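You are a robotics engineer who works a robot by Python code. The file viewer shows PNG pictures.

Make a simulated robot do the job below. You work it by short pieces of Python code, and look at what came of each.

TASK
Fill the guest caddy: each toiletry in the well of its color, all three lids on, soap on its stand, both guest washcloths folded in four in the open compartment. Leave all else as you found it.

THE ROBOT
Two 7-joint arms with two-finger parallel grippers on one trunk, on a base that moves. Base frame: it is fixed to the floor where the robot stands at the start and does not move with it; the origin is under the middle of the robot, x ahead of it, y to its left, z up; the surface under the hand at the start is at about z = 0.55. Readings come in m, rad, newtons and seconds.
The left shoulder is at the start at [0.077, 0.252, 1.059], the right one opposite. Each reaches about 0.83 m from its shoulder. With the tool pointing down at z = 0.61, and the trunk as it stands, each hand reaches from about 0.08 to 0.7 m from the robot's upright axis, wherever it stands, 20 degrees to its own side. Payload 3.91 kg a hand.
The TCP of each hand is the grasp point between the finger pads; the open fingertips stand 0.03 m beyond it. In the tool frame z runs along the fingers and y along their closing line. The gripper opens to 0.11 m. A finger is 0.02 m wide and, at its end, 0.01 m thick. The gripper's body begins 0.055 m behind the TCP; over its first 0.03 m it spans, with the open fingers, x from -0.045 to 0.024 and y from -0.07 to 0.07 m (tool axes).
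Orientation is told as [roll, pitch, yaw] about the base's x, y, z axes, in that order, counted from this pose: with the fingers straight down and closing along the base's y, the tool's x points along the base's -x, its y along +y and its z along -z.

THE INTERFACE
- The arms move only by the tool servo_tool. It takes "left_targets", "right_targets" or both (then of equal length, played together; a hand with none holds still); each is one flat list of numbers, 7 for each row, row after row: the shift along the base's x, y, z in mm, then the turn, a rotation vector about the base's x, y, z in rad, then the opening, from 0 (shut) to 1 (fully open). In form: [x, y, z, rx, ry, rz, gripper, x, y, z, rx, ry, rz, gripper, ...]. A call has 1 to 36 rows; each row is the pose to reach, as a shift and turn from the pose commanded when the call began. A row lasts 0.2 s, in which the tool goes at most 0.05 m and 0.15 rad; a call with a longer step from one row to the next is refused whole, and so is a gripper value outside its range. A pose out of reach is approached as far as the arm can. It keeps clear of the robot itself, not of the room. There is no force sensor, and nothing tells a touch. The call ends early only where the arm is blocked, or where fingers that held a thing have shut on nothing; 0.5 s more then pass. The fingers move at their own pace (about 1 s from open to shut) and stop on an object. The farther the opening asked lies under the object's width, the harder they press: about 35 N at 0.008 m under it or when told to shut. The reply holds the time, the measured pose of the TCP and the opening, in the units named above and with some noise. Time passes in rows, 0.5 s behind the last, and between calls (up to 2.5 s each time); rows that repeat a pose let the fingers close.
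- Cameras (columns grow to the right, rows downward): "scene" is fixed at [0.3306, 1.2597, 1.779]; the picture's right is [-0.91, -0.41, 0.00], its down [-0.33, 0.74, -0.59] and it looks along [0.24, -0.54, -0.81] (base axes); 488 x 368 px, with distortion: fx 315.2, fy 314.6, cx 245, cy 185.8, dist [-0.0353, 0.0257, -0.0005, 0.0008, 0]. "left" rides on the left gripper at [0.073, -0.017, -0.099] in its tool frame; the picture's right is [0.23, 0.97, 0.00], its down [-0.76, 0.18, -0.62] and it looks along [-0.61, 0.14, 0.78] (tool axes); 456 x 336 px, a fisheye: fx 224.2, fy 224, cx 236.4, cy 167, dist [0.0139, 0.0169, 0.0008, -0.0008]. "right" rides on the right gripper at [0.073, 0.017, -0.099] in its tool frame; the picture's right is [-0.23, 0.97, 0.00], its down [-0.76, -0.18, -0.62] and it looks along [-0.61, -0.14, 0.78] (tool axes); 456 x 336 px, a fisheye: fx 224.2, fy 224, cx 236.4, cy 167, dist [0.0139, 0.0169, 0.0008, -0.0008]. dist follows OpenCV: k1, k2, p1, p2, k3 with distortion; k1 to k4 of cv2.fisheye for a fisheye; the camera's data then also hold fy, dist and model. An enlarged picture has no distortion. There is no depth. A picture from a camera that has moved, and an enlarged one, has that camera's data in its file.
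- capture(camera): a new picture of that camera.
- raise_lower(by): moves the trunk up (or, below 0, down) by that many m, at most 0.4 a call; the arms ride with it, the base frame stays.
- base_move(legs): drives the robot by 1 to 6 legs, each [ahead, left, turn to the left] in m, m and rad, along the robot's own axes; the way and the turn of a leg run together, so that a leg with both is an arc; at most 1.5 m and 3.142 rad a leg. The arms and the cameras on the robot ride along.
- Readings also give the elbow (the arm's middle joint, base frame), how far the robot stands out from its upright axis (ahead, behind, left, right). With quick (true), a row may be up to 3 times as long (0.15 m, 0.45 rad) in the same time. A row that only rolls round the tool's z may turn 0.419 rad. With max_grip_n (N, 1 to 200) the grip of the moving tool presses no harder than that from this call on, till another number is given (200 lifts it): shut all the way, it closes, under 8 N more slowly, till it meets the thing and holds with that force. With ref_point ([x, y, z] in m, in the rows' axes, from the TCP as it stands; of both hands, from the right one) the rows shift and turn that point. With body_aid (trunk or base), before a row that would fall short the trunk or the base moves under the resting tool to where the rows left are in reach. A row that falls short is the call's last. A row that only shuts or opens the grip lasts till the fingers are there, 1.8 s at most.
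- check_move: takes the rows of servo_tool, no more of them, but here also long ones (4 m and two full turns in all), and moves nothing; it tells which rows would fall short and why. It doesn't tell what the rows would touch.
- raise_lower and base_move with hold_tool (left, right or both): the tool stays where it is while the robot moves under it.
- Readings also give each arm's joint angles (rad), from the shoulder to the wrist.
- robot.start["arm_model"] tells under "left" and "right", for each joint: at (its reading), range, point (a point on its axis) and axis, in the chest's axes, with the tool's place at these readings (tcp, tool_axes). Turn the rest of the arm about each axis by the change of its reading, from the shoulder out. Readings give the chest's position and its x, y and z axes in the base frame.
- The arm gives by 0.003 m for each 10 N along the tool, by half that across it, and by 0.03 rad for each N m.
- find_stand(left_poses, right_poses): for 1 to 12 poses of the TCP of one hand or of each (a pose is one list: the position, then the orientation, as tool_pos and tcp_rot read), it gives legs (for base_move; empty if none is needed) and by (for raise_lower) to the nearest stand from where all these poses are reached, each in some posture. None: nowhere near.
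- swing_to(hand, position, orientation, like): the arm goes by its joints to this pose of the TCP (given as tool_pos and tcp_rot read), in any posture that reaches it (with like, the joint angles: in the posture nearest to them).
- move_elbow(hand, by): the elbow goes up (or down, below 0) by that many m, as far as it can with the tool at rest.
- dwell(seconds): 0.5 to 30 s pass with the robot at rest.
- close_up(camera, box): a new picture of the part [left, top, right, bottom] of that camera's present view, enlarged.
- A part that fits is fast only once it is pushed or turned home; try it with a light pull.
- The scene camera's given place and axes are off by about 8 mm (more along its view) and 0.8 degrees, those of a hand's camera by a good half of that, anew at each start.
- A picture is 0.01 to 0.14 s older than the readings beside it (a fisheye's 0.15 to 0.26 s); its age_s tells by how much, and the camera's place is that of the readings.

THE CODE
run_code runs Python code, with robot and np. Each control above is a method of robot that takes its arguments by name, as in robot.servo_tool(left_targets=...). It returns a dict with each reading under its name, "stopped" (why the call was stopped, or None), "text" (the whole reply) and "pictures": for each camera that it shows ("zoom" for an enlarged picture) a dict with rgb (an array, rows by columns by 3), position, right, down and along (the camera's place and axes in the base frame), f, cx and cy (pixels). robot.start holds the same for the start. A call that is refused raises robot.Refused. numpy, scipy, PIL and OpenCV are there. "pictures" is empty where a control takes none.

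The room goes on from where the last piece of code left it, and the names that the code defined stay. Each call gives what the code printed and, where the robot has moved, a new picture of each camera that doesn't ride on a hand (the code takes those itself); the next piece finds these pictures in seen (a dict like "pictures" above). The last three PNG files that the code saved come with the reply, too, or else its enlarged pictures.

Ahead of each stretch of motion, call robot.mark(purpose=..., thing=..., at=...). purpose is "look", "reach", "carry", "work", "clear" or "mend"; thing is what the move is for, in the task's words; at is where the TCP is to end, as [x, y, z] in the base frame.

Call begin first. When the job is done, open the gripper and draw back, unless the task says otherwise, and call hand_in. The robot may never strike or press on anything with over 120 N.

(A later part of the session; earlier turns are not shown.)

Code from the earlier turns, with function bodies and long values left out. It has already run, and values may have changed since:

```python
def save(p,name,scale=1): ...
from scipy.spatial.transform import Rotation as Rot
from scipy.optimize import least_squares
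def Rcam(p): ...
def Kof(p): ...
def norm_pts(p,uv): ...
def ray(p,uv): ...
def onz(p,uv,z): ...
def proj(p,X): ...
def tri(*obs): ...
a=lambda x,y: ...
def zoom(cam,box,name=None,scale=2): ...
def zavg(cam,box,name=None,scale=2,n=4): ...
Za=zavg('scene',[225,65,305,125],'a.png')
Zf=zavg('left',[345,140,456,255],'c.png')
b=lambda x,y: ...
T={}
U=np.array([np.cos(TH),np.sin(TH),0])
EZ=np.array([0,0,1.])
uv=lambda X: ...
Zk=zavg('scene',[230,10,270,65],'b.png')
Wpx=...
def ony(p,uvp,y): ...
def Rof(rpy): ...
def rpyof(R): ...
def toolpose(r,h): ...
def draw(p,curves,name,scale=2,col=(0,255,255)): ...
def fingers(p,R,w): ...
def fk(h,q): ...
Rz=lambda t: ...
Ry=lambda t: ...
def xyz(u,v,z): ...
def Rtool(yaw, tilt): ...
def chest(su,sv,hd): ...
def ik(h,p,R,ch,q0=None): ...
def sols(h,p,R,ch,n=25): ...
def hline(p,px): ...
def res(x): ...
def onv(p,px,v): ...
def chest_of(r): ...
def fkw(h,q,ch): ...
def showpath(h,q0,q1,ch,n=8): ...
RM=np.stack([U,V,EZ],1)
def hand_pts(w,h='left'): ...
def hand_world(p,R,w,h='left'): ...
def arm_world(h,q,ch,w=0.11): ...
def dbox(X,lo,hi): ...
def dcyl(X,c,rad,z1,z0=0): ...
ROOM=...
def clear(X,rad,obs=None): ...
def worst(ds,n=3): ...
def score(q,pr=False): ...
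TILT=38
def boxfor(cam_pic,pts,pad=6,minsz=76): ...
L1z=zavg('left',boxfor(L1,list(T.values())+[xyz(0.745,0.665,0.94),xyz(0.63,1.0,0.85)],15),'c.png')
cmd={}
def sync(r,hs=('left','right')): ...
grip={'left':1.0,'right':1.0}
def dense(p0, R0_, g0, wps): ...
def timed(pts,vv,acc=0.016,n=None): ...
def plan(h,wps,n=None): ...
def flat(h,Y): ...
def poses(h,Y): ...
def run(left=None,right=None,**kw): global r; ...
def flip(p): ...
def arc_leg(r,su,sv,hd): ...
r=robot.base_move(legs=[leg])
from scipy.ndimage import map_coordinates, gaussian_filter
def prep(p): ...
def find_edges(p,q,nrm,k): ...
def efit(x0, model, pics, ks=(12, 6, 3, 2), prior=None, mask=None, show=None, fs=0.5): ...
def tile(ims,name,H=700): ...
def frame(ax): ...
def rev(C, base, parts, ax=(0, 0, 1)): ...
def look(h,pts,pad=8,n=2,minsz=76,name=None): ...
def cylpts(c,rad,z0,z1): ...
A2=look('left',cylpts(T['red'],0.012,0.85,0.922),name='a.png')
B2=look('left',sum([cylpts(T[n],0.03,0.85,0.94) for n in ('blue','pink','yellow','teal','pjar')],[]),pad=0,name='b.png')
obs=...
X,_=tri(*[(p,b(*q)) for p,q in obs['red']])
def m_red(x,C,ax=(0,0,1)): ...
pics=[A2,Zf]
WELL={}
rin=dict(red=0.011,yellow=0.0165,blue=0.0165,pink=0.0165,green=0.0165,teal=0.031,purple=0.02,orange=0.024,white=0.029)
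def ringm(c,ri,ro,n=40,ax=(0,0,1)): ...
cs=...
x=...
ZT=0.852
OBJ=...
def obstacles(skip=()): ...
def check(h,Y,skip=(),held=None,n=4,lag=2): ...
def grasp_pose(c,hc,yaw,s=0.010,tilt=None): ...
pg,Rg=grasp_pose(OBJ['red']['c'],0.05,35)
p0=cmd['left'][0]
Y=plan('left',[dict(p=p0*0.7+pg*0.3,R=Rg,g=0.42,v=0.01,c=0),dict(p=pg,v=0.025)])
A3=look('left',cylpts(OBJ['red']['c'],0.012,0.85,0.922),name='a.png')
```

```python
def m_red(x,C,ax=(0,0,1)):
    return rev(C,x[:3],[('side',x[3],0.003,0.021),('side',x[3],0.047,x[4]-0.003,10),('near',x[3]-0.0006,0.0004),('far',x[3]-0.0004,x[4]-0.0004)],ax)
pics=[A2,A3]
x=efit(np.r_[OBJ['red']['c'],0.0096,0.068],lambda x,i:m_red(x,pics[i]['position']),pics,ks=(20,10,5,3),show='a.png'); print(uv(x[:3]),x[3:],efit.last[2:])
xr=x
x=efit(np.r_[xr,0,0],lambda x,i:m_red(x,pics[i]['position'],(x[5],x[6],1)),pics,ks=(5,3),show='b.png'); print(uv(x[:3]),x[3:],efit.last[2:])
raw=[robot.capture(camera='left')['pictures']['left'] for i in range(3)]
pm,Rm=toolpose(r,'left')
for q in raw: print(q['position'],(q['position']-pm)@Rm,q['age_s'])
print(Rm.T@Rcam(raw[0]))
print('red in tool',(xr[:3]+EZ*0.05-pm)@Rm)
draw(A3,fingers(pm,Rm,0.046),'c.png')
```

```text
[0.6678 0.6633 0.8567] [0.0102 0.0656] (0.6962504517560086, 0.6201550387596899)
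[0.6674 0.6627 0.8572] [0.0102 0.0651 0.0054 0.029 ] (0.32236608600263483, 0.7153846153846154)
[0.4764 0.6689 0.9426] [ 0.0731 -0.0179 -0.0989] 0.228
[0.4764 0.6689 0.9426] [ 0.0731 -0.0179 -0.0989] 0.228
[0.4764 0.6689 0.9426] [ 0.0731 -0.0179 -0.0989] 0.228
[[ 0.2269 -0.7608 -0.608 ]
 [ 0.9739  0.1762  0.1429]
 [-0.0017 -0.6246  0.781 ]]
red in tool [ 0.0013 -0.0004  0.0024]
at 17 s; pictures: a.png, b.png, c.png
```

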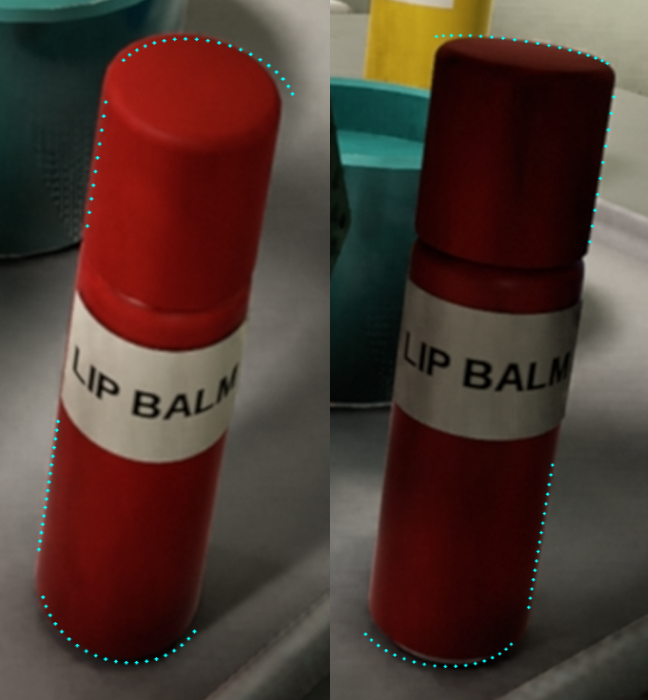

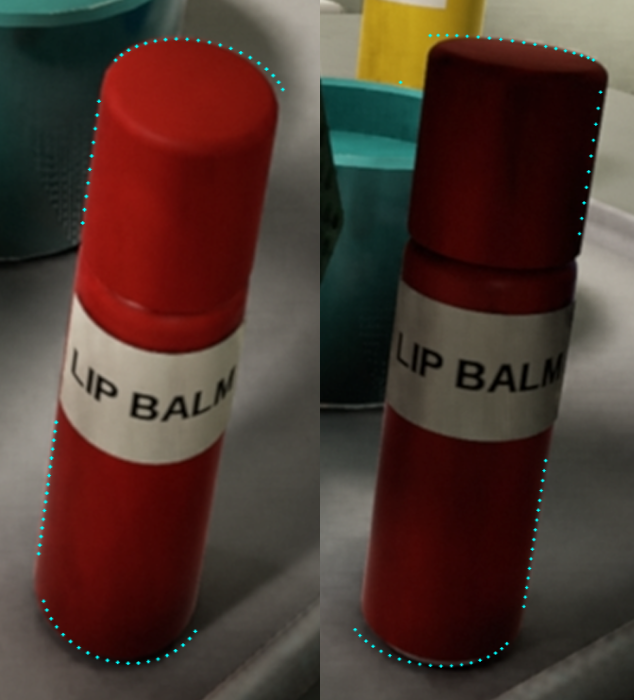

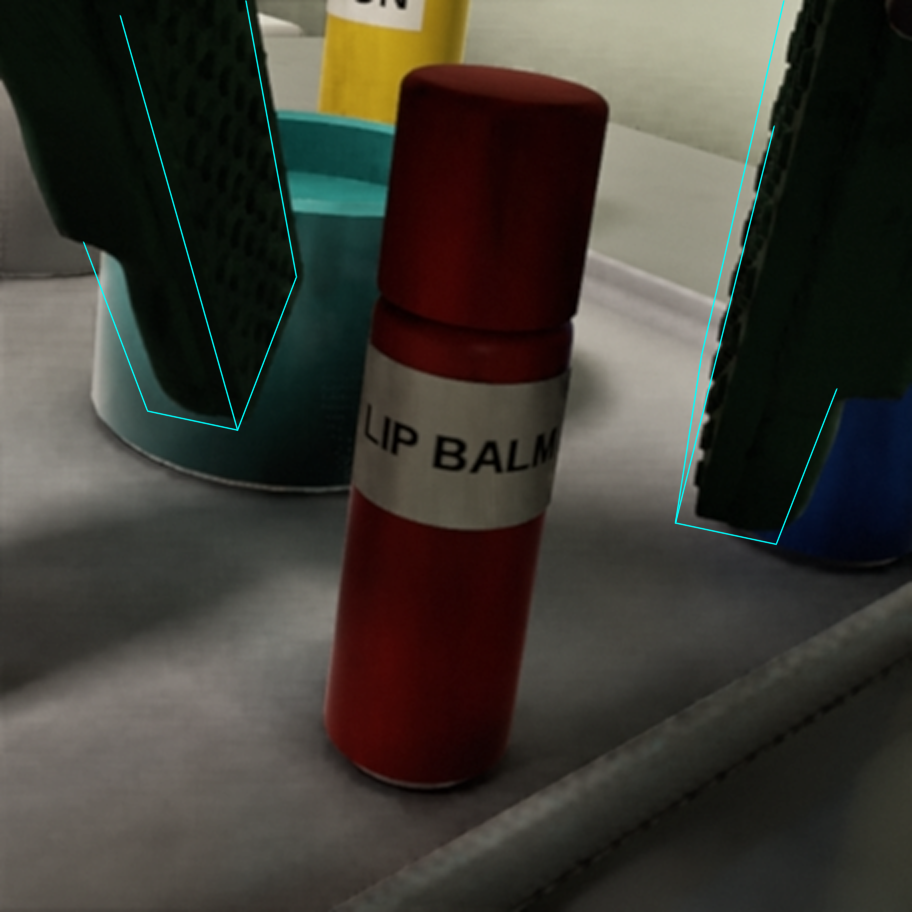

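```python
def prep(p):
    if p.get('_id')!=(id(p['rgb']),2):
        im=gaussian_filter(p['rgb'].astype(np.float32)/255,(1.0,1.0,0)); s=im.sum(-1,keepdims=True)+0.12
        p['_im']=np.concatenate([im,np.log(s)*0.45,1.6*(im+0.04)/s],-1); p['_id']=(id(p['rgb']),2)
    return p['_im']
def find_edges(p,q,nrm,k):
    im=prep(p); s=np.arange(-k-4,k+4.01,0.5); tg=np.c_[-nrm[:,1],nrm[:,0]]; prof=0
    for t in (-1.5,0,1.5):
        P_=q[:,None,:]+t*tg[:,None,:]+s[None,:,None]*nrm[:,None,:]
        prof=prof+np.stack([map_coordinates(im[...,c],[P_[...,1],P_[...,0]],order=1,mode='nearest') for c in range(7)],-1)/3
    g=np.gradient(prof,axis=1); G=np.linalg.norm(g[...,3:],axis=-1)
    wgt=np.exp(-0.5*(s/(0.9*k))**2); wgt[:7]=0; wgt[-7:]=0
    i=np.argmax(G*wgt,1); n=np.arange(len(q)); off=np.zeros(len(q)); good=np.ones(len(q),bool)
    for j in n:
        ii=i[j]
        while 6<ii<len(s)-7 and max(G[j,ii-1],G[j,ii+1])>G[j,ii]: ii+=1 if G[j,ii+1]>G[j,ii-1] else -1
        if max(G[j,ii-1],G[j,ii+1])>G[j,ii]: good[j]=False
        lo,hi=ii-6,ii+7; d=prof[j,ii+4,:3]-prof[j,ii-4,:3]; gg=np.maximum(g[j,lo:hi,:3]@d,0)
        ww=np.maximum(gg-0.4*gg.max(),0); off[j]=(ww*s[lo:hi]).sum()/max(ww.sum(),1e-12); i[j]=ii
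    H,W=im.shape[:2]; ok=good&(q[:,0]>5)&(q[:,0]<W-6)&(q[:,1]>5)&(q[:,1]<H-6)&(G[n,i]>0.004)
    return q+off[:,None]*nrm,ok
lat=Rg[:,1]
x=efit(np.r_[OBJ['red']['c'],0.0096,0.068,0],lambda x,i:m_red(np.r_[x[:3]+lat*x[5]*(i==0),x[3:5]],pics[i]['position']),pics,ks=(20,10,5,3),show='a.png'); print(uv(x[:3]),x[3:],efit.last[2:])
x=efit(np.r_[x,0,0],lambda x,i:m_red(np.r_[x[:3]+lat*x[5]*(i==0),x[3:5]],pics[i]['position'],(x[6],x[7],1)),pics,ks=(5,3)); print(uv(x[:3]),x[3:],efit.last[2:])
Rr1=robot.capture(camera='right')['pictures']['right']; save(Rr1,'b.png',2); print(Rr1['position'],Rr1['along'])
```

```text
[0.6694 0.6634 0.8543] [0.0094 0.0679 0.0019] (0.42583864735462673, 0.6685082872928176)
[0.6693 0.6629 0.8544] [0.0093 0.0678 0.002  0.001  0.0121] (0.4013227106768683, 0.7348066298342542)
[ 0.3584 -0.0752  1.1128] [ 0.385   0.3011 -0.8724]
at 17 s; pictures: a.png, b.png
```

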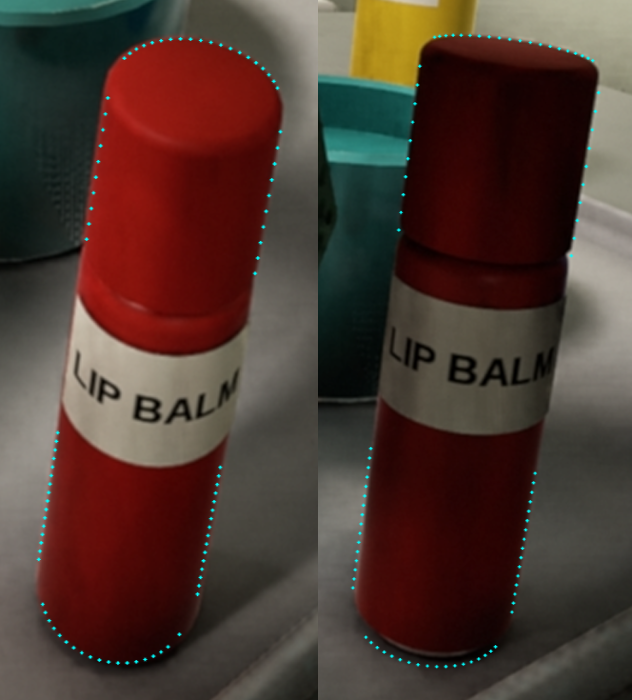

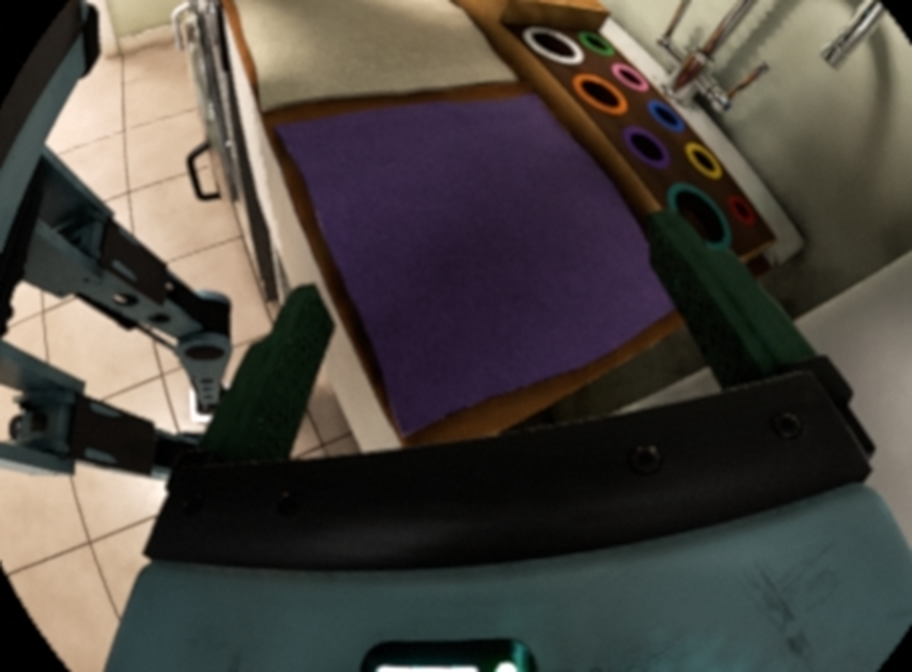

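```python
print('spout',uv(tri((Rr1,b(834,55)),(Zk,b(453,530)))[0]),tri((Rr1,b(834,55)),(Zk,b(453,530)))[1])
def simarm(h,Y,verbose=True):
    q=np.array(r[h+'_joint angles']); ch=chest_of(r); ds=[]
    for i,(p,R,w) in enumerate(poses(h,Y)):
        q,e,pts=ik(h,p,R,ch,q); X,rad=arm_world(h,q,ch,w); ds.append(clear(X[-6:],rad[-6:]))
        if verbose and i%3==2: print(i,uv(p).round(2),round(e,4),q.round(2),'elbow',uv(pts[3]).round(2))
    print('arm clearance',worst(ds))
ph,Rh=grasp_pose(WELL['red']['c']+EZ*0.010,0.0545,-40,s=0.004)
pc=cmd['left'][0]
Y=plan('left',[dict(p=pc+EZ*0.10,v=0.04,c=0.05),dict(p=xyz(0.76,0.36,1.015),R=Rtool(-2,TILT),c=0.12),dict(p=xyz(0.745,0.14,1.005),R=Rtool(-27,TILT),c=0.1),dict(p=ph+EZ*0.02,R=Rh,c=0.02),dict(p=ph,v=0.012)])
check('left',Y,skip=('red',)); simarm('left',Y)
print(robot.check_move(left_targets=flat('left',Y))['text'])
```

```text
spout [ 0.8334 -0.0076  1.0643] [0.0031, 0.0031]
hand clearance [('pink', 0.011), ('teal', 0.023), ('tray', 0.031), ('washer', 0.032)] 
2 [0.67 0.66 0.98] 0.0 [-0.25  0.74  0.78  2.07  0.49 -1.49  0.73] elbow [0.28 0.63 1.02]
5 [0.7  0.55 1.01] 0.0 [-0.08  0.88  0.52  2.19  0.55 -1.59  0.8 ] elbow [0.34 0.63 1.04]
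8 [0.74 0.42 1.01] 0.0 [ 0.31  0.88  0.05  2.18  0.53 -1.61  0.79] elbow [0.42 0.6  1.03]
11 [0.75 0.29 1.01] 0.0 [ 0.63  0.69 -0.29  2.1   0.46 -1.64  0.67] elbow [0.47 0.52 1.01]
14 [0.75 0.15 1.01] 0.0 [ 0.82  0.47 -0.53  1.95  0.41 -1.61  0.57] elbow [0.51 0.44 1.  ]
17 [0.77 0.02 1.  ] 0.0 [ 1.01  0.21 -0.68  1.58  0.38 -1.46  0.45] elbow [0.53 0.33 1.02]
20 [ 0.79 -0.06  0.98] 0.0 [ 1.13  0.03 -0.74  1.22  0.38 -1.28  0.36] elbow [0.54 0.27 1.05]
arm clearance [('tub', 0.061), ('spout', 0.061), ('comp', 0.082)]
every row is in reach
at 17 s; pictures: scene
```

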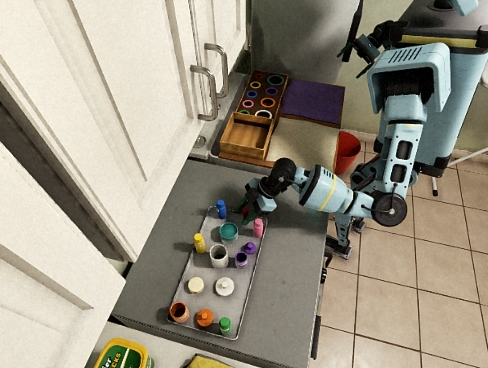

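```python
Sp=zavg('right',[320,0,456,100],'a.png')
Cw=zavg('right',[250,0,400,140],'b.png')
```

```text
at 17 s; pictures: a.png, b.png
```

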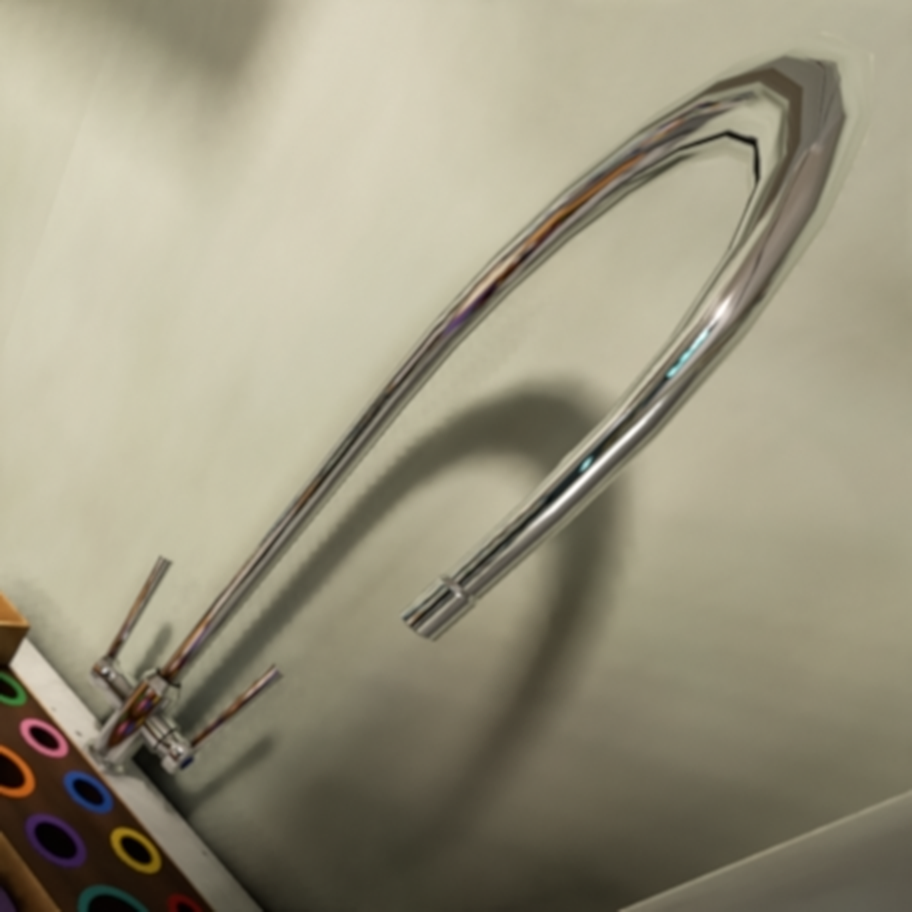

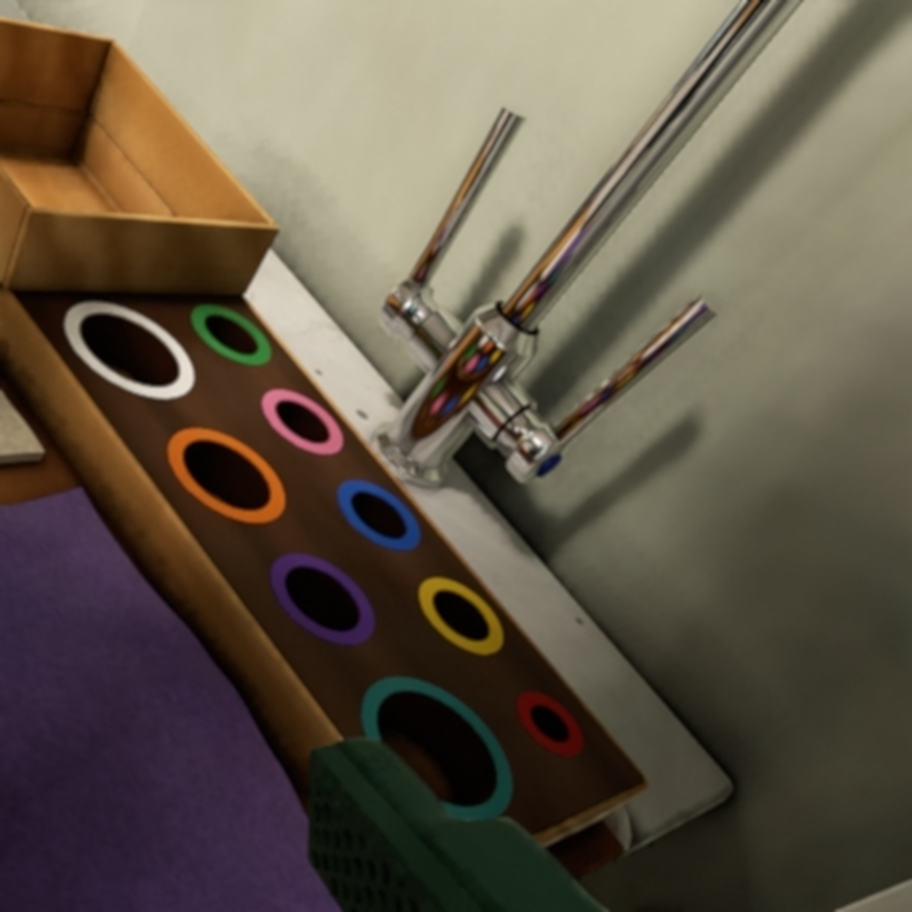

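```python
X,rs=tri((Sp,b(418,630)),(Zk,b(453,530))); print('spout',uv(X),rs); SPT=uv(X)
Cpx=dict(white=(129,349),green=(231,335),pink=(302,421),orange=(226,475),blue=(379,515),purple=(323,599),yellow=(461,615),red=(550,723))
for n,px in Cpx.items():
    X,rs=tri((Za,proj(Za,WELL[n]['c'])),(Cw,b(*px))); print(n,uv(X),rs)
def dseg(X,A,B):
    A=np.array(A);B=np.array(B); t=np.clip((X-A)@(B-A)/((B-A)@(B-A)),0,1); return np.linalg.norm(X-A-t[:,None]*(B-A),axis=1)
ROOM['spout']=lambda X:np.min([dcyl(X,SPT,0.014,1.2,SPT[2]-0.003),dseg(X,(SPT[0],SPT[1],1.19),(0.885,0.08,1.27))-0.02,dbox(X,(0.9,0.05,0.8),(1,0.28,1.3))],0)
ph,Rh=grasp_pose(WELL['red']['c']+EZ*0.010,0.0545,-12,s=0.004)
wps=[dict(p=pc+EZ*0.10,v=0.04,c=0.05),dict(p=xyz(0.76,0.36,1.015),R=Rtool(5,TILT),c=0.12),dict(p=xyz(0.755,0.10,1.0),R=Rtool(-8,TILT),c=0.1),dict(p=ph+EZ*0.012-U*0.01,R=Rh,c=0.03),dict(p=ph,v=0.012)]
Y=plan('left',wps)
check('left',Y,skip=('red','pink','teal'),held=(Rg.T@(xyz(0.6694,0.6634,0.8543)-pc),0.0095),n=7); simarm('left',Y)
```

```text
spout [ 0.8339 -0.0108  1.0578] [0.0009, 0.0009]
white [0.7122 0.1937 0.8961] [0.0011, 0.0011]
green [0.7932 0.2028 0.8952] [0.0012, 0.0012]
pink [0.7925 0.1358 0.8955] [0.0016, 0.0016]
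orange [0.7114 0.1061 0.896 ] [0.0015, 0.0015]
blue [0.792  0.0681 0.8954] [0.0017, 0.0017]
purple [0.7109 0.0274 0.896 ] [0.0016, 0.0016]
yellow [0.7914 0.0009 0.8955] [0.0021, 0.0021]
red [ 0.7909 -0.0663  0.8955] [0.0023, 0.0023]
hand clearance [('spout', 0.024), ('tray', 0.031), ('washer', 0.032), ('blue', 0.034), ('deck', 0.038), ('comp', 0.044), ('heater', 0.056)] ('held', [('tray', 0.005), ('washer', 0.006), ('deck', 0.012), ('comp', 0.02), ('tub', 0.038), ('blue', 0.055), ('plid', 0.086)])
2 [0.67 0.66 0.98] 0.0 [-0.25  0.74  0.77  2.06  0.49 -1.49  0.73] elbow [0.28 0.63 1.02]
5 [0.7  0.55 1.01] 0.0 [-0.07  0.88  0.51  2.19  0.52 -1.61  0.84] elbow [0.34 0.63 1.04]
8 [0.74 0.43 1.01] 0.0 [ 0.35  0.86  0.03  2.18  0.46 -1.69  0.87] elbow [0.42 0.59 1.03]
11 [0.76 0.29 1.01] 0.0 [ 0.66  0.64 -0.33  2.08  0.32 -1.76  0.83] elbow [0.48 0.5  1.  ]
14 [0.76 0.16 1.  ] 0.0 [ 0.85  0.39 -0.57  1.91  0.18 -1.77  0.83] elbow [0.51 0.41 1.  ]
17 [0.77 0.03 0.99] 0.0 [ 1.01  0.12 -0.72  1.56  0.09 -1.65  0.85] elbow [0.53 0.3  1.02]
20 [ 0.78 -0.06  0.98] 0.0 [ 1.15 -0.09 -0.77  1.13  0.06 -1.45  0.87] elbow [0.52 0.23 1.06]
arm clearance [('tub', 0.057), ('washer', 0.083), ('comp', 0.085)]
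at 17 s; pictures: none, as the robot has not moved
```

```python
def hold_rows(Y,n=1): return np.r_[Y,np.repeat(Y[-1:],n,0)]
def grip_row(h,g,**kw):
    Y=np.array([np.r_[cmd[h][0],0,0,0,g]]); return run(**{h:Y},**kw)
robot.mark(purpose='reach',thing='red lip balm',at=pc.tolist())
grip_row('left',0.0,max_grip_n=12)
A4=look('left',cylpts(OBJ['red']['c'],0.012,0.85,0.922))
assert 0.014<r['left_gripper_width']<0.022
robot.mark(purpose='carry',thing='red lip balm to the red well',at=ph.tolist())
run(left=hold_rows(plan('left',wps)))
def wellpts(n,m=0.004,up=0.06): return cylpts(WELL[n]['c'],WELL[n]['ro']+m,WELL[n]['c'][2]-0.005,WELL[n]['c'][2]+up)
HL=look('left',wellpts('red',up=0.08),pad=4)
HW=look('left',sum([wellpts(n,0,0) for n in('red','yellow','teal','blue')],[]),pad=4)
HS=look('scene',wellpts('red')+wellpts('teal',0,0)+wellpts('blue',0,0),pad=2,minsz=60,n=3)
HR=look('right',wellpts('red'),pad=4,n=3)
tile([A4['rgb'],HL['rgb']],'a.png');tile([HS['rgb'],HR['rgb']],'b.png');save(HW,'c.png',2)
```

```text
left rows 1 t 19.7 tcp [0.6671 0.6634 0.9093] err mm [ 1.7  0.3 -0.6] rot [-0.003  0.    -0.001] w 0.0184 elbow [0.27 0.61 1.  ] q [-0.26  0.66  0.66  1.96  0.39 -1.31  0.73]
left rows 23 t 24.5 tcp [ 0.7889 -0.059   0.9704] err mm [ 1.  -0.2 -0.3] rot [ 0.001 -0.002 -0.   ] w 0.0184 elbow [0.53 0.23 1.06] q [ 1.17 -0.08 -0.81  1.1   0.09 -1.42  0.89]
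at 24 s; pictures: scene, a.png, b.png, c.png
```

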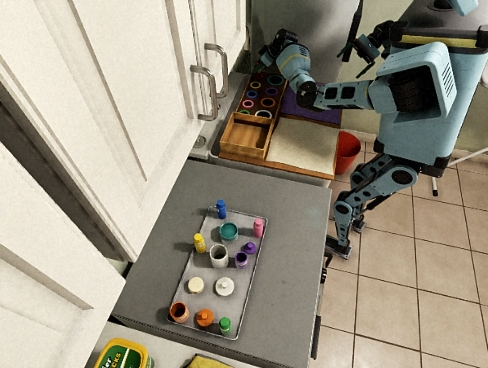

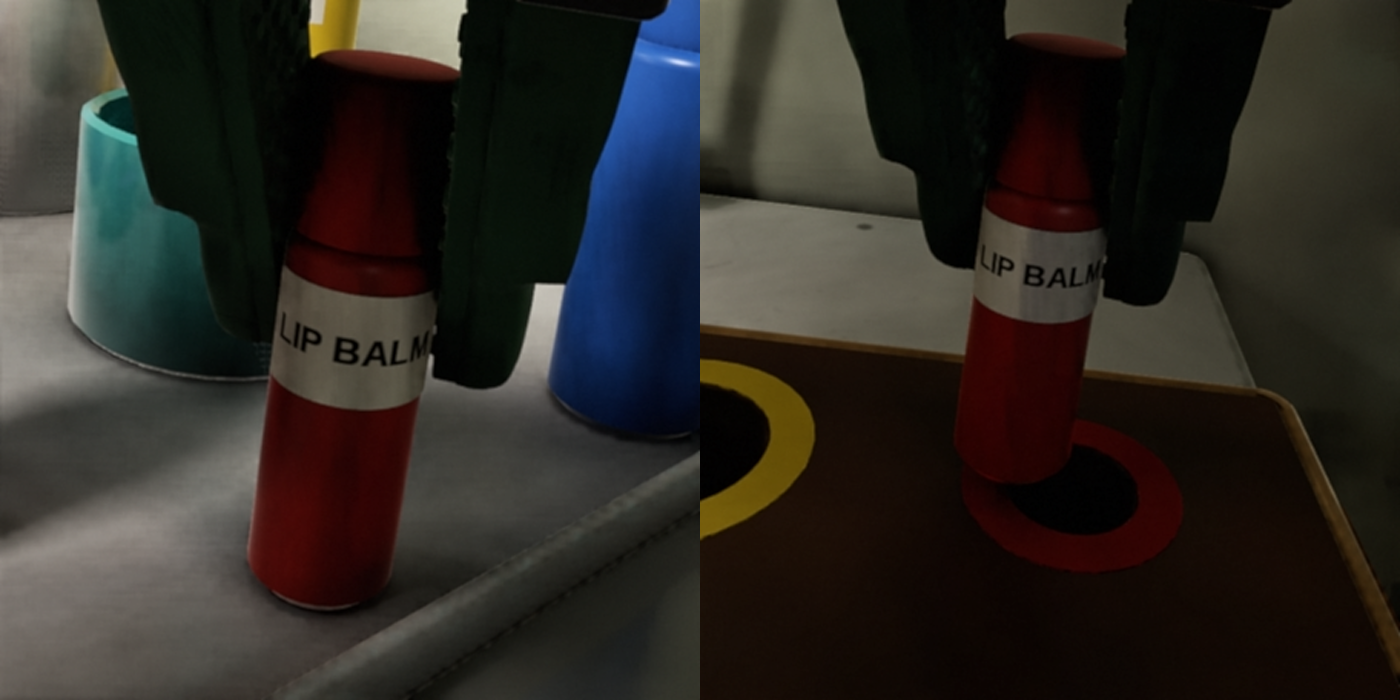

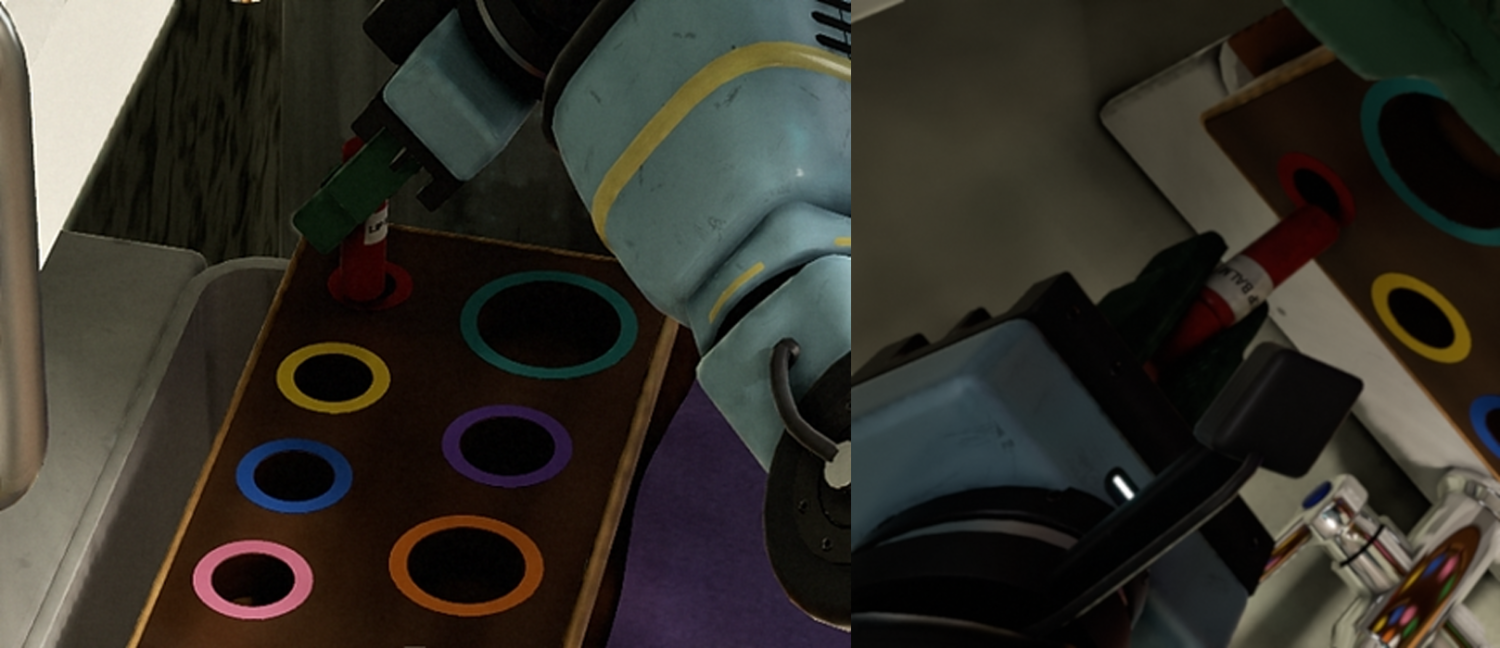

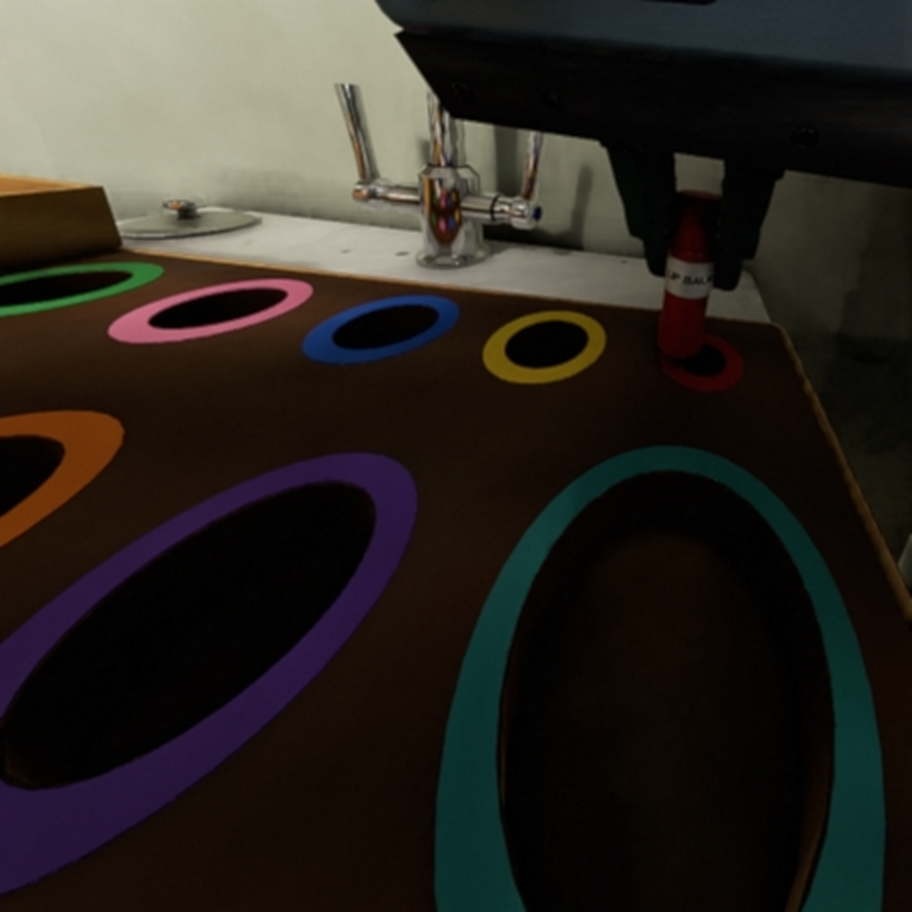

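```python
def cpic(p,c):
    q=dict(p); D=Rot.from_rotvec(c[3:6]).as_matrix(); q['position']=np.array(p['position'])+c[:3]
    for k in('right','down','along'): q[k]=D@np.array(p[k])
    return q
def corr(X,p,c):
    C=np.array(p['position']); return C+(X-C-c[:3])@Rot.from_rotvec(c[3:6]).as_matrix()
names=list(WELL); ZD=0.897
W0={n:onz(Za,proj(Za,WELL[n]['c']),ZD) for n in names}
def pnp(p,pts,px,sig=(0.006,0.01)):
    f=lambda c:np.r_[(proj(cpic(p,c),np.array(pts))-np.array(px)).ravel(),c[:3]/sig[0],c[3:]/sig[1]]
    s=least_squares(f,np.zeros(6),x_scale=1e-3); return s.x,np.abs(s.fun[:-6]).max()
cR,e=pnp(Cw,[W0[n] for n in Cpx],[b(*Cpx[n]) for n in Cpx]); print(cR,e)
Lpx=dict(red=(700,361),yellow=(546,345),blue=(386,327),pink=(218,309))
cL,e=pnp(HW,[W0[n] for n in Lpx],[b(*Lpx[n]) for n in Lpx],(0.004,0.006)); print(cL,e)
cs=sum([ringm(W0[n],WELL[n]['ri'],WELL[n]['ro']) for n in names if n!='white'],[])
draw(cpic(HW,cL),cs,'a.png'); draw(cpic(Cw,cR),cs,'b.png')
```

```text
[-0.0013 -0.0035  0.0024 -0.0021 -0.006   0.0026] 0.431698966615329
[-0.0038  0.0026 -0.0088 -0.0019  0.0029  0.0028] 0.561326200212136
at 24 s; pictures: a.png, b.png
```

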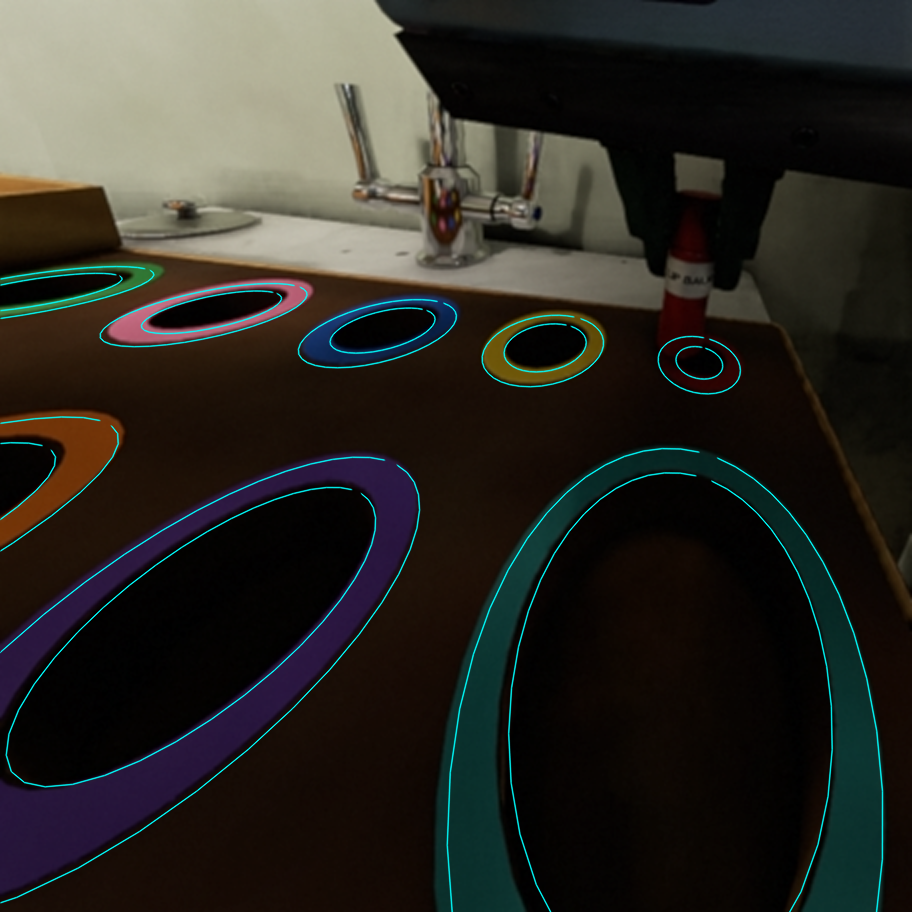

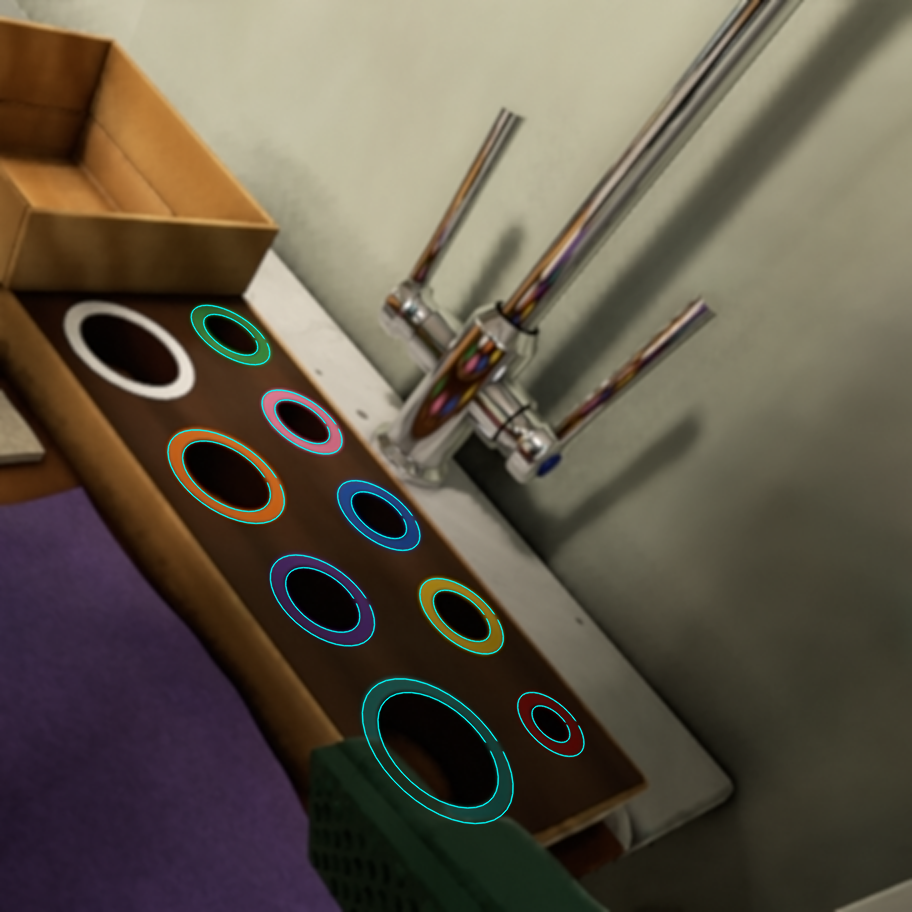

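```python
def ringsall(x):
    return {n:(np.r_[x[4*i:4*i+2],ZD],x[4*i+2],x[4*i+3]) for i,n in enumerate(names)}
picsB=[Za,Cw,HW]
vis=[names,names,[n for n in names if n!='white']]
def mB(x,i):
    W=ringsall(x); c=x[36+6*i:42+6*i]
    return [corr(k,picsB[i],c) for n in vis[i] for k in ringm(*W[n],n=48)]
def maskB(i,X,q):
    if i==0: return (q[:,1]<(578+(q[:,0]*2-95)*86/495)/2-4)
    if i==1: return ~((q[:,1]*2>735+(q[:,0]*2-380)*0.6)&(q[:,0]*2>300))
    return ~((q[:,0]*2>650)&(q[:,0]*2<712)&(q[:,1]*2<365))
x0=np.r_[np.concatenate([np.r_[W0[n][:2],WELL[n]['ri'],WELL[n]['ro']] for n in names]),np.zeros(6),cR,cL]
pr=np.r_[np.tile([0.01,0.01,0.002,0.002],9),[0.005]*3,[0.01]*3,[0.005]*3,[0.01]*3,[0.005]*3,[0.01]*3]
xB=efit(x0,mB,picsB,ks=(5,3,2),prior=pr,mask=maskB,show='a.png',fs=0.3); print(efit.last[2:])
W=ringsall(xB)
for n in names: print(n,uv(W[n][0]),round(W[n][1],5),round(W[n][2],5))
cS,cR,cL=xB[36:42],xB[42:48],xB[48:54]; print(cS,cR,cL,sep='\n')
```

```text
Traceback (most recent call last):
  File "code35", line 15, in <module>
    xB=efit(x0,mB,picsB,ks=(5,3,2),prior=pr,mask=maskB,show='a.png',fs=0.3); print(efit.last[2:])
  File "code24", line 28, in efit
    e,ok=find_edges(p,q,nrm,k)
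         ~~~~~~~~~~^^^^^^^^^^^
  File "code29", line 20, in find_edges
    ww=np.maximum(gg-0.4*gg.max(),0); off[j]=(ww*s[lo:hi]).sum()/max(ww.sum(),1e-12); i[j]=ii
                         ~~~~~~^^
ValueError: zero-size array to reduction operation maximum which has no identity
at 24 s; pictures: none, as the robot has not moved
```

```python
def find_edges(p,q,nrm,k):
    im=prep(p); H,W_=im.shape[:2]; inside=(q[:,0]>5)&(q[:,0]<W_-6)&(q[:,1]>5)&(q[:,1]<H-6)&np.isfinite(q).all(1)
    s=np.arange(-k-4,k+4.01,0.5); tg=np.c_[-nrm[:,1],nrm[:,0]]; prof=0
    for t in (-1.5,0,1.5):
        P_=q[:,None,:]+t*tg[:,None,:]+s[None,:,None]*nrm[:,None,:]
        prof=prof+np.stack([map_coordinates(im[...,c],[P_[...,1],P_[...,0]],order=1,mode='nearest') for c in range(7)],-1)/3
    g=np.gradient(prof,axis=1); G=np.linalg.norm(g[...,3:],axis=-1)
    wgt=np.exp(-0.5*(s/(0.9*k))**2); wgt[:7]=0; wgt[-7:]=0
    i=np.clip(np.argmax(G*wgt,1),7,len(s)-8); n=np.arange(len(q)); off=np.zeros(len(q)); good=inside.copy()
    for j in n[inside]:
        ii=i[j]
        while 6<ii<len(s)-7 and max(G[j,ii-1],G[j,ii+1])>G[j,ii]: ii+=1 if G[j,ii+1]>G[j,ii-1] else -1
        if max(G[j,ii-1],G[j,ii+1])>G[j,ii]: good[j]=False
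        lo,hi=ii-6,ii+7; d=prof[j,ii+4,:3]-prof[j,ii-4,:3]; gg=np.maximum(g[j,lo:hi,:3]@d,0)
        ww=np.maximum(gg-0.4*gg.max(),0); off[j]=(ww*s[lo:hi]).sum()/max(ww.sum(),1e-12); i[j]=ii
    return q+off[:,None]*nrm,good&(G[n,i]>0.004)
xB=efit(x0,mB,picsB,ks=(5,3,2),prior=pr,mask=maskB,show='a.png',fs=0.3); print(efit.last[2:])
W=ringsall(xB)
for n in names: print(n,uv(W[n][0]),round(W[n][1],5),round(W[n][2],5))
cS,cR,cL=xB[36:42],xB[42:48],xB[48:54]; print(cS,cR,cL,sep='\n')
```

```text
(0.18997666260462734, 0.9977043158861341)
red [ 0.7919 -0.0676  0.897 ] 0.01077 0.0185
yellow [0.7925 0.     0.897 ] 0.01633 0.02418
blue [0.793  0.0677 0.897 ] 0.01635 0.02416
pink [0.7936 0.1355 0.897 ] 0.0164 0.02412
teal [ 0.7112 -0.0587  0.897 ] 0.03075 0.03821
purple [0.712  0.0271 0.897 ] 0.0197 0.02711
orange [0.7127 0.1059 0.897 ] 0.02364 0.03115
white [0.7134 0.1937 0.897 ] 0.02721 0.03528
green [0.7943 0.2029 0.897 ] 0.0159 0.02402
[-0.0005 -0.0008  0.0004  0.0017 -0.0031 -0.0018]
[-0.0033 -0.0022  0.002  -0.004  -0.0089 -0.0006]
[-0.0016  0.0017 -0.0099  0.0034  0.0158  0.0134]
at 24 s; pictures: a.png
```

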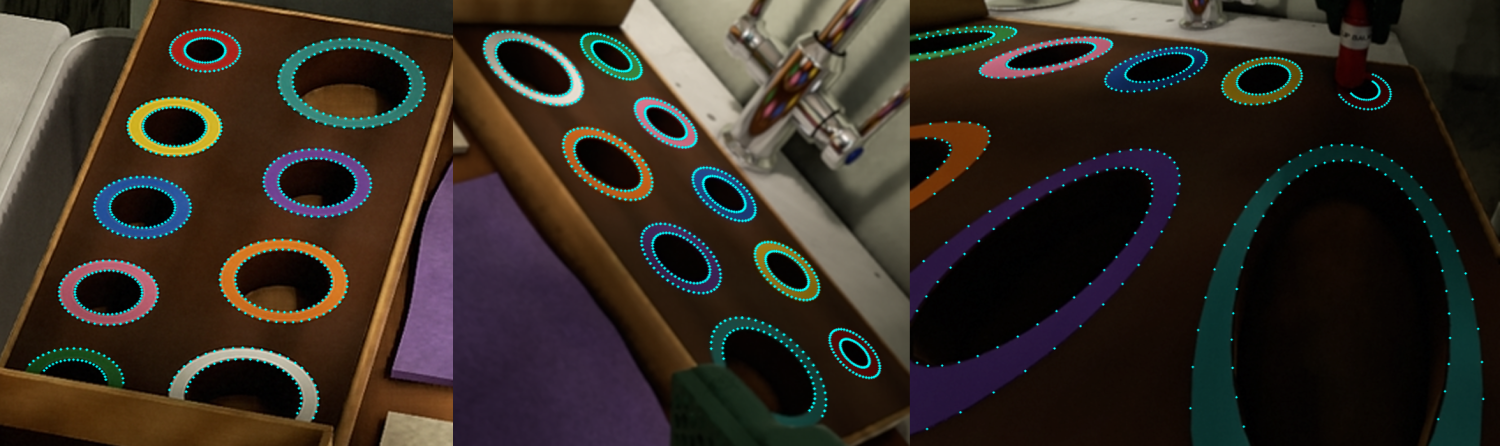

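```python
def occluded(C,X,cyls=(),hand=None,skip0=0.002):
    d=np.array(C)-X; L=np.linalg.norm(d,axis=1,keepdims=True); d=d/L
    ts=np.r_[np.arange(skip0,0.1,0.002),np.arange(0.1,0.5,0.006)]; Q=X[:,None,:]+ts[None,:,None]*d[:,None,:]; val=ts[None,:]<L-0.03
    occ=np.zeros(Q.shape[:2],bool)
    for c,rad,H in cyls: occ|=(np.hypot(Q[...,0]-c[0],Q[...,1]-c[1])<rad+0.0015)&(Q[...,2]>c[2]-0.0015)&(Q[...,2]<c[2]+H+0.0015)
    Qr=(Q@RM).reshape(-1,3); occ|=(ROOM['comp'](Qr+np.array([0,0.004,0]))<0.004).reshape(occ.shape)
    if hand is not None:
        p,R,w=hand; t=(Q-p)@R; ay=np.abs(t[...,1])
        occ|=(np.abs(t[...,0])<0.0125)&(ay>w/2-0.0003)&(ay<w/2+0.02)&(t[...,2]<0.032)&(t[...,2]>-0.06)
        occ|=(t[...,0]>-0.048)&(t[...,0]<0.027)&(ay<0.065)&(t[...,2]<-0.052)&(t[...,2]>-0.25)
    return (occ&val).any(1)
PLACED={}
def cam_on_rings(pics,c0,cyls,hand,prior=(0.002,0.004),ks=(6,3,2),show=None):
    pts=[k for n in names for k in ringm(*W[n],n=48)]
    def m(x,i): return [corr(k,pics[i],x) for k in pts]
    allp=np.concatenate(pts); vis=~occluded(np.array(pics[0]['position'])+c0[:3],allp,cyls,hand)
    vis&=((allp-pics[0]['position'])@pics[0]['along']>0.01)
    return efit(c0,m,pics,ks=ks,prior=np.r_[[prior[0]]*3,[prior[1]]*3],mask=lambda i,X,q:vis,show=show,fs=0.3)
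def true_hand(h,pic,c):
    pm,Rm=toolpose(r,h); D=Rot.from_rotvec(c[3:6]).as_matrix(); C=np.array(pic['position'])
    return C+c[:3]+D@(pm-C),D@Rm,r[h+'_gripper_width']
hand=true_hand('left',HW,cL); print('tcp in caddy frame',uv(hand[0]))
cb=hand[0]+hand[1]@(Rg.T@(xyz(0.6694,0.6634,0.8543)-xyz(0.6672,0.6634,0.9094))); print('pred',uv(cb))
cy=[(cb,0.0105,0.068)]
cS1=cam_on_rings([HS],cS,cy,hand,ks=(3,2),prior=(0.0005,0.0005)); print(cS1-cS,efit.last[2:])
cR1=cam_on_rings([HR],cR,cy,hand,prior=(0.001,0.003)); print(cR1-cR,efit.last[2:])
cL1=cam_on_rings([HW,HL],cL,cy,hand,ks=(3,2)); print(cL1-cL,efit.last[2:])
pics=[cpic(HL,cL1),cpic(HS,cS1),cpic(HR,cR1)]
def m_obj(x,i): return rev(pics[i]['position'],x[:3],[('side',x[3],0.002,0.021,20),('near',x[3]-0.0006,0.0004)]+([('far',x[3]-0.0004,0.0675)] if i==0 else []),(x[4],x[5],1))
x=efit(np.r_[cb,0.0094,0,0],m_obj,pics,ks=(8,4,3,2),prior=[0.01,0.01,0.01,0.0005,0.02,0.02],show='a.png'); print(uv(x[:3]),x[3:],efit.last[2:])
print('offset to well',(W['red'][0]-x[:3])@RM)
```

```text
tcp in caddy frame [ 0.7872 -0.0553  0.9587]
pred [ 0.788  -0.0565  0.9036]
[ 0.0003 -0.0004  0.0001  0.0003 -0.0001 -0.0004] (0.1491921133247845, 0.9935064935064936)
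[ 0.0003 -0.0003  0.      0.0001  0.0004  0.0007] (0.159897984951836, 0.956)
[ 0.0001 -0.      0.     -0.      0.0004  0.0002] (0.1685103911599629, 0.9572271386430679)
[ 0.7928 -0.0565  0.9024] [ 0.0097  0.0166 -0.0031] (0.43915249715177107, 0.775)
offset to well [-0.0009 -0.0111 -0.0054]
at 24 s; pictures: a.png
```

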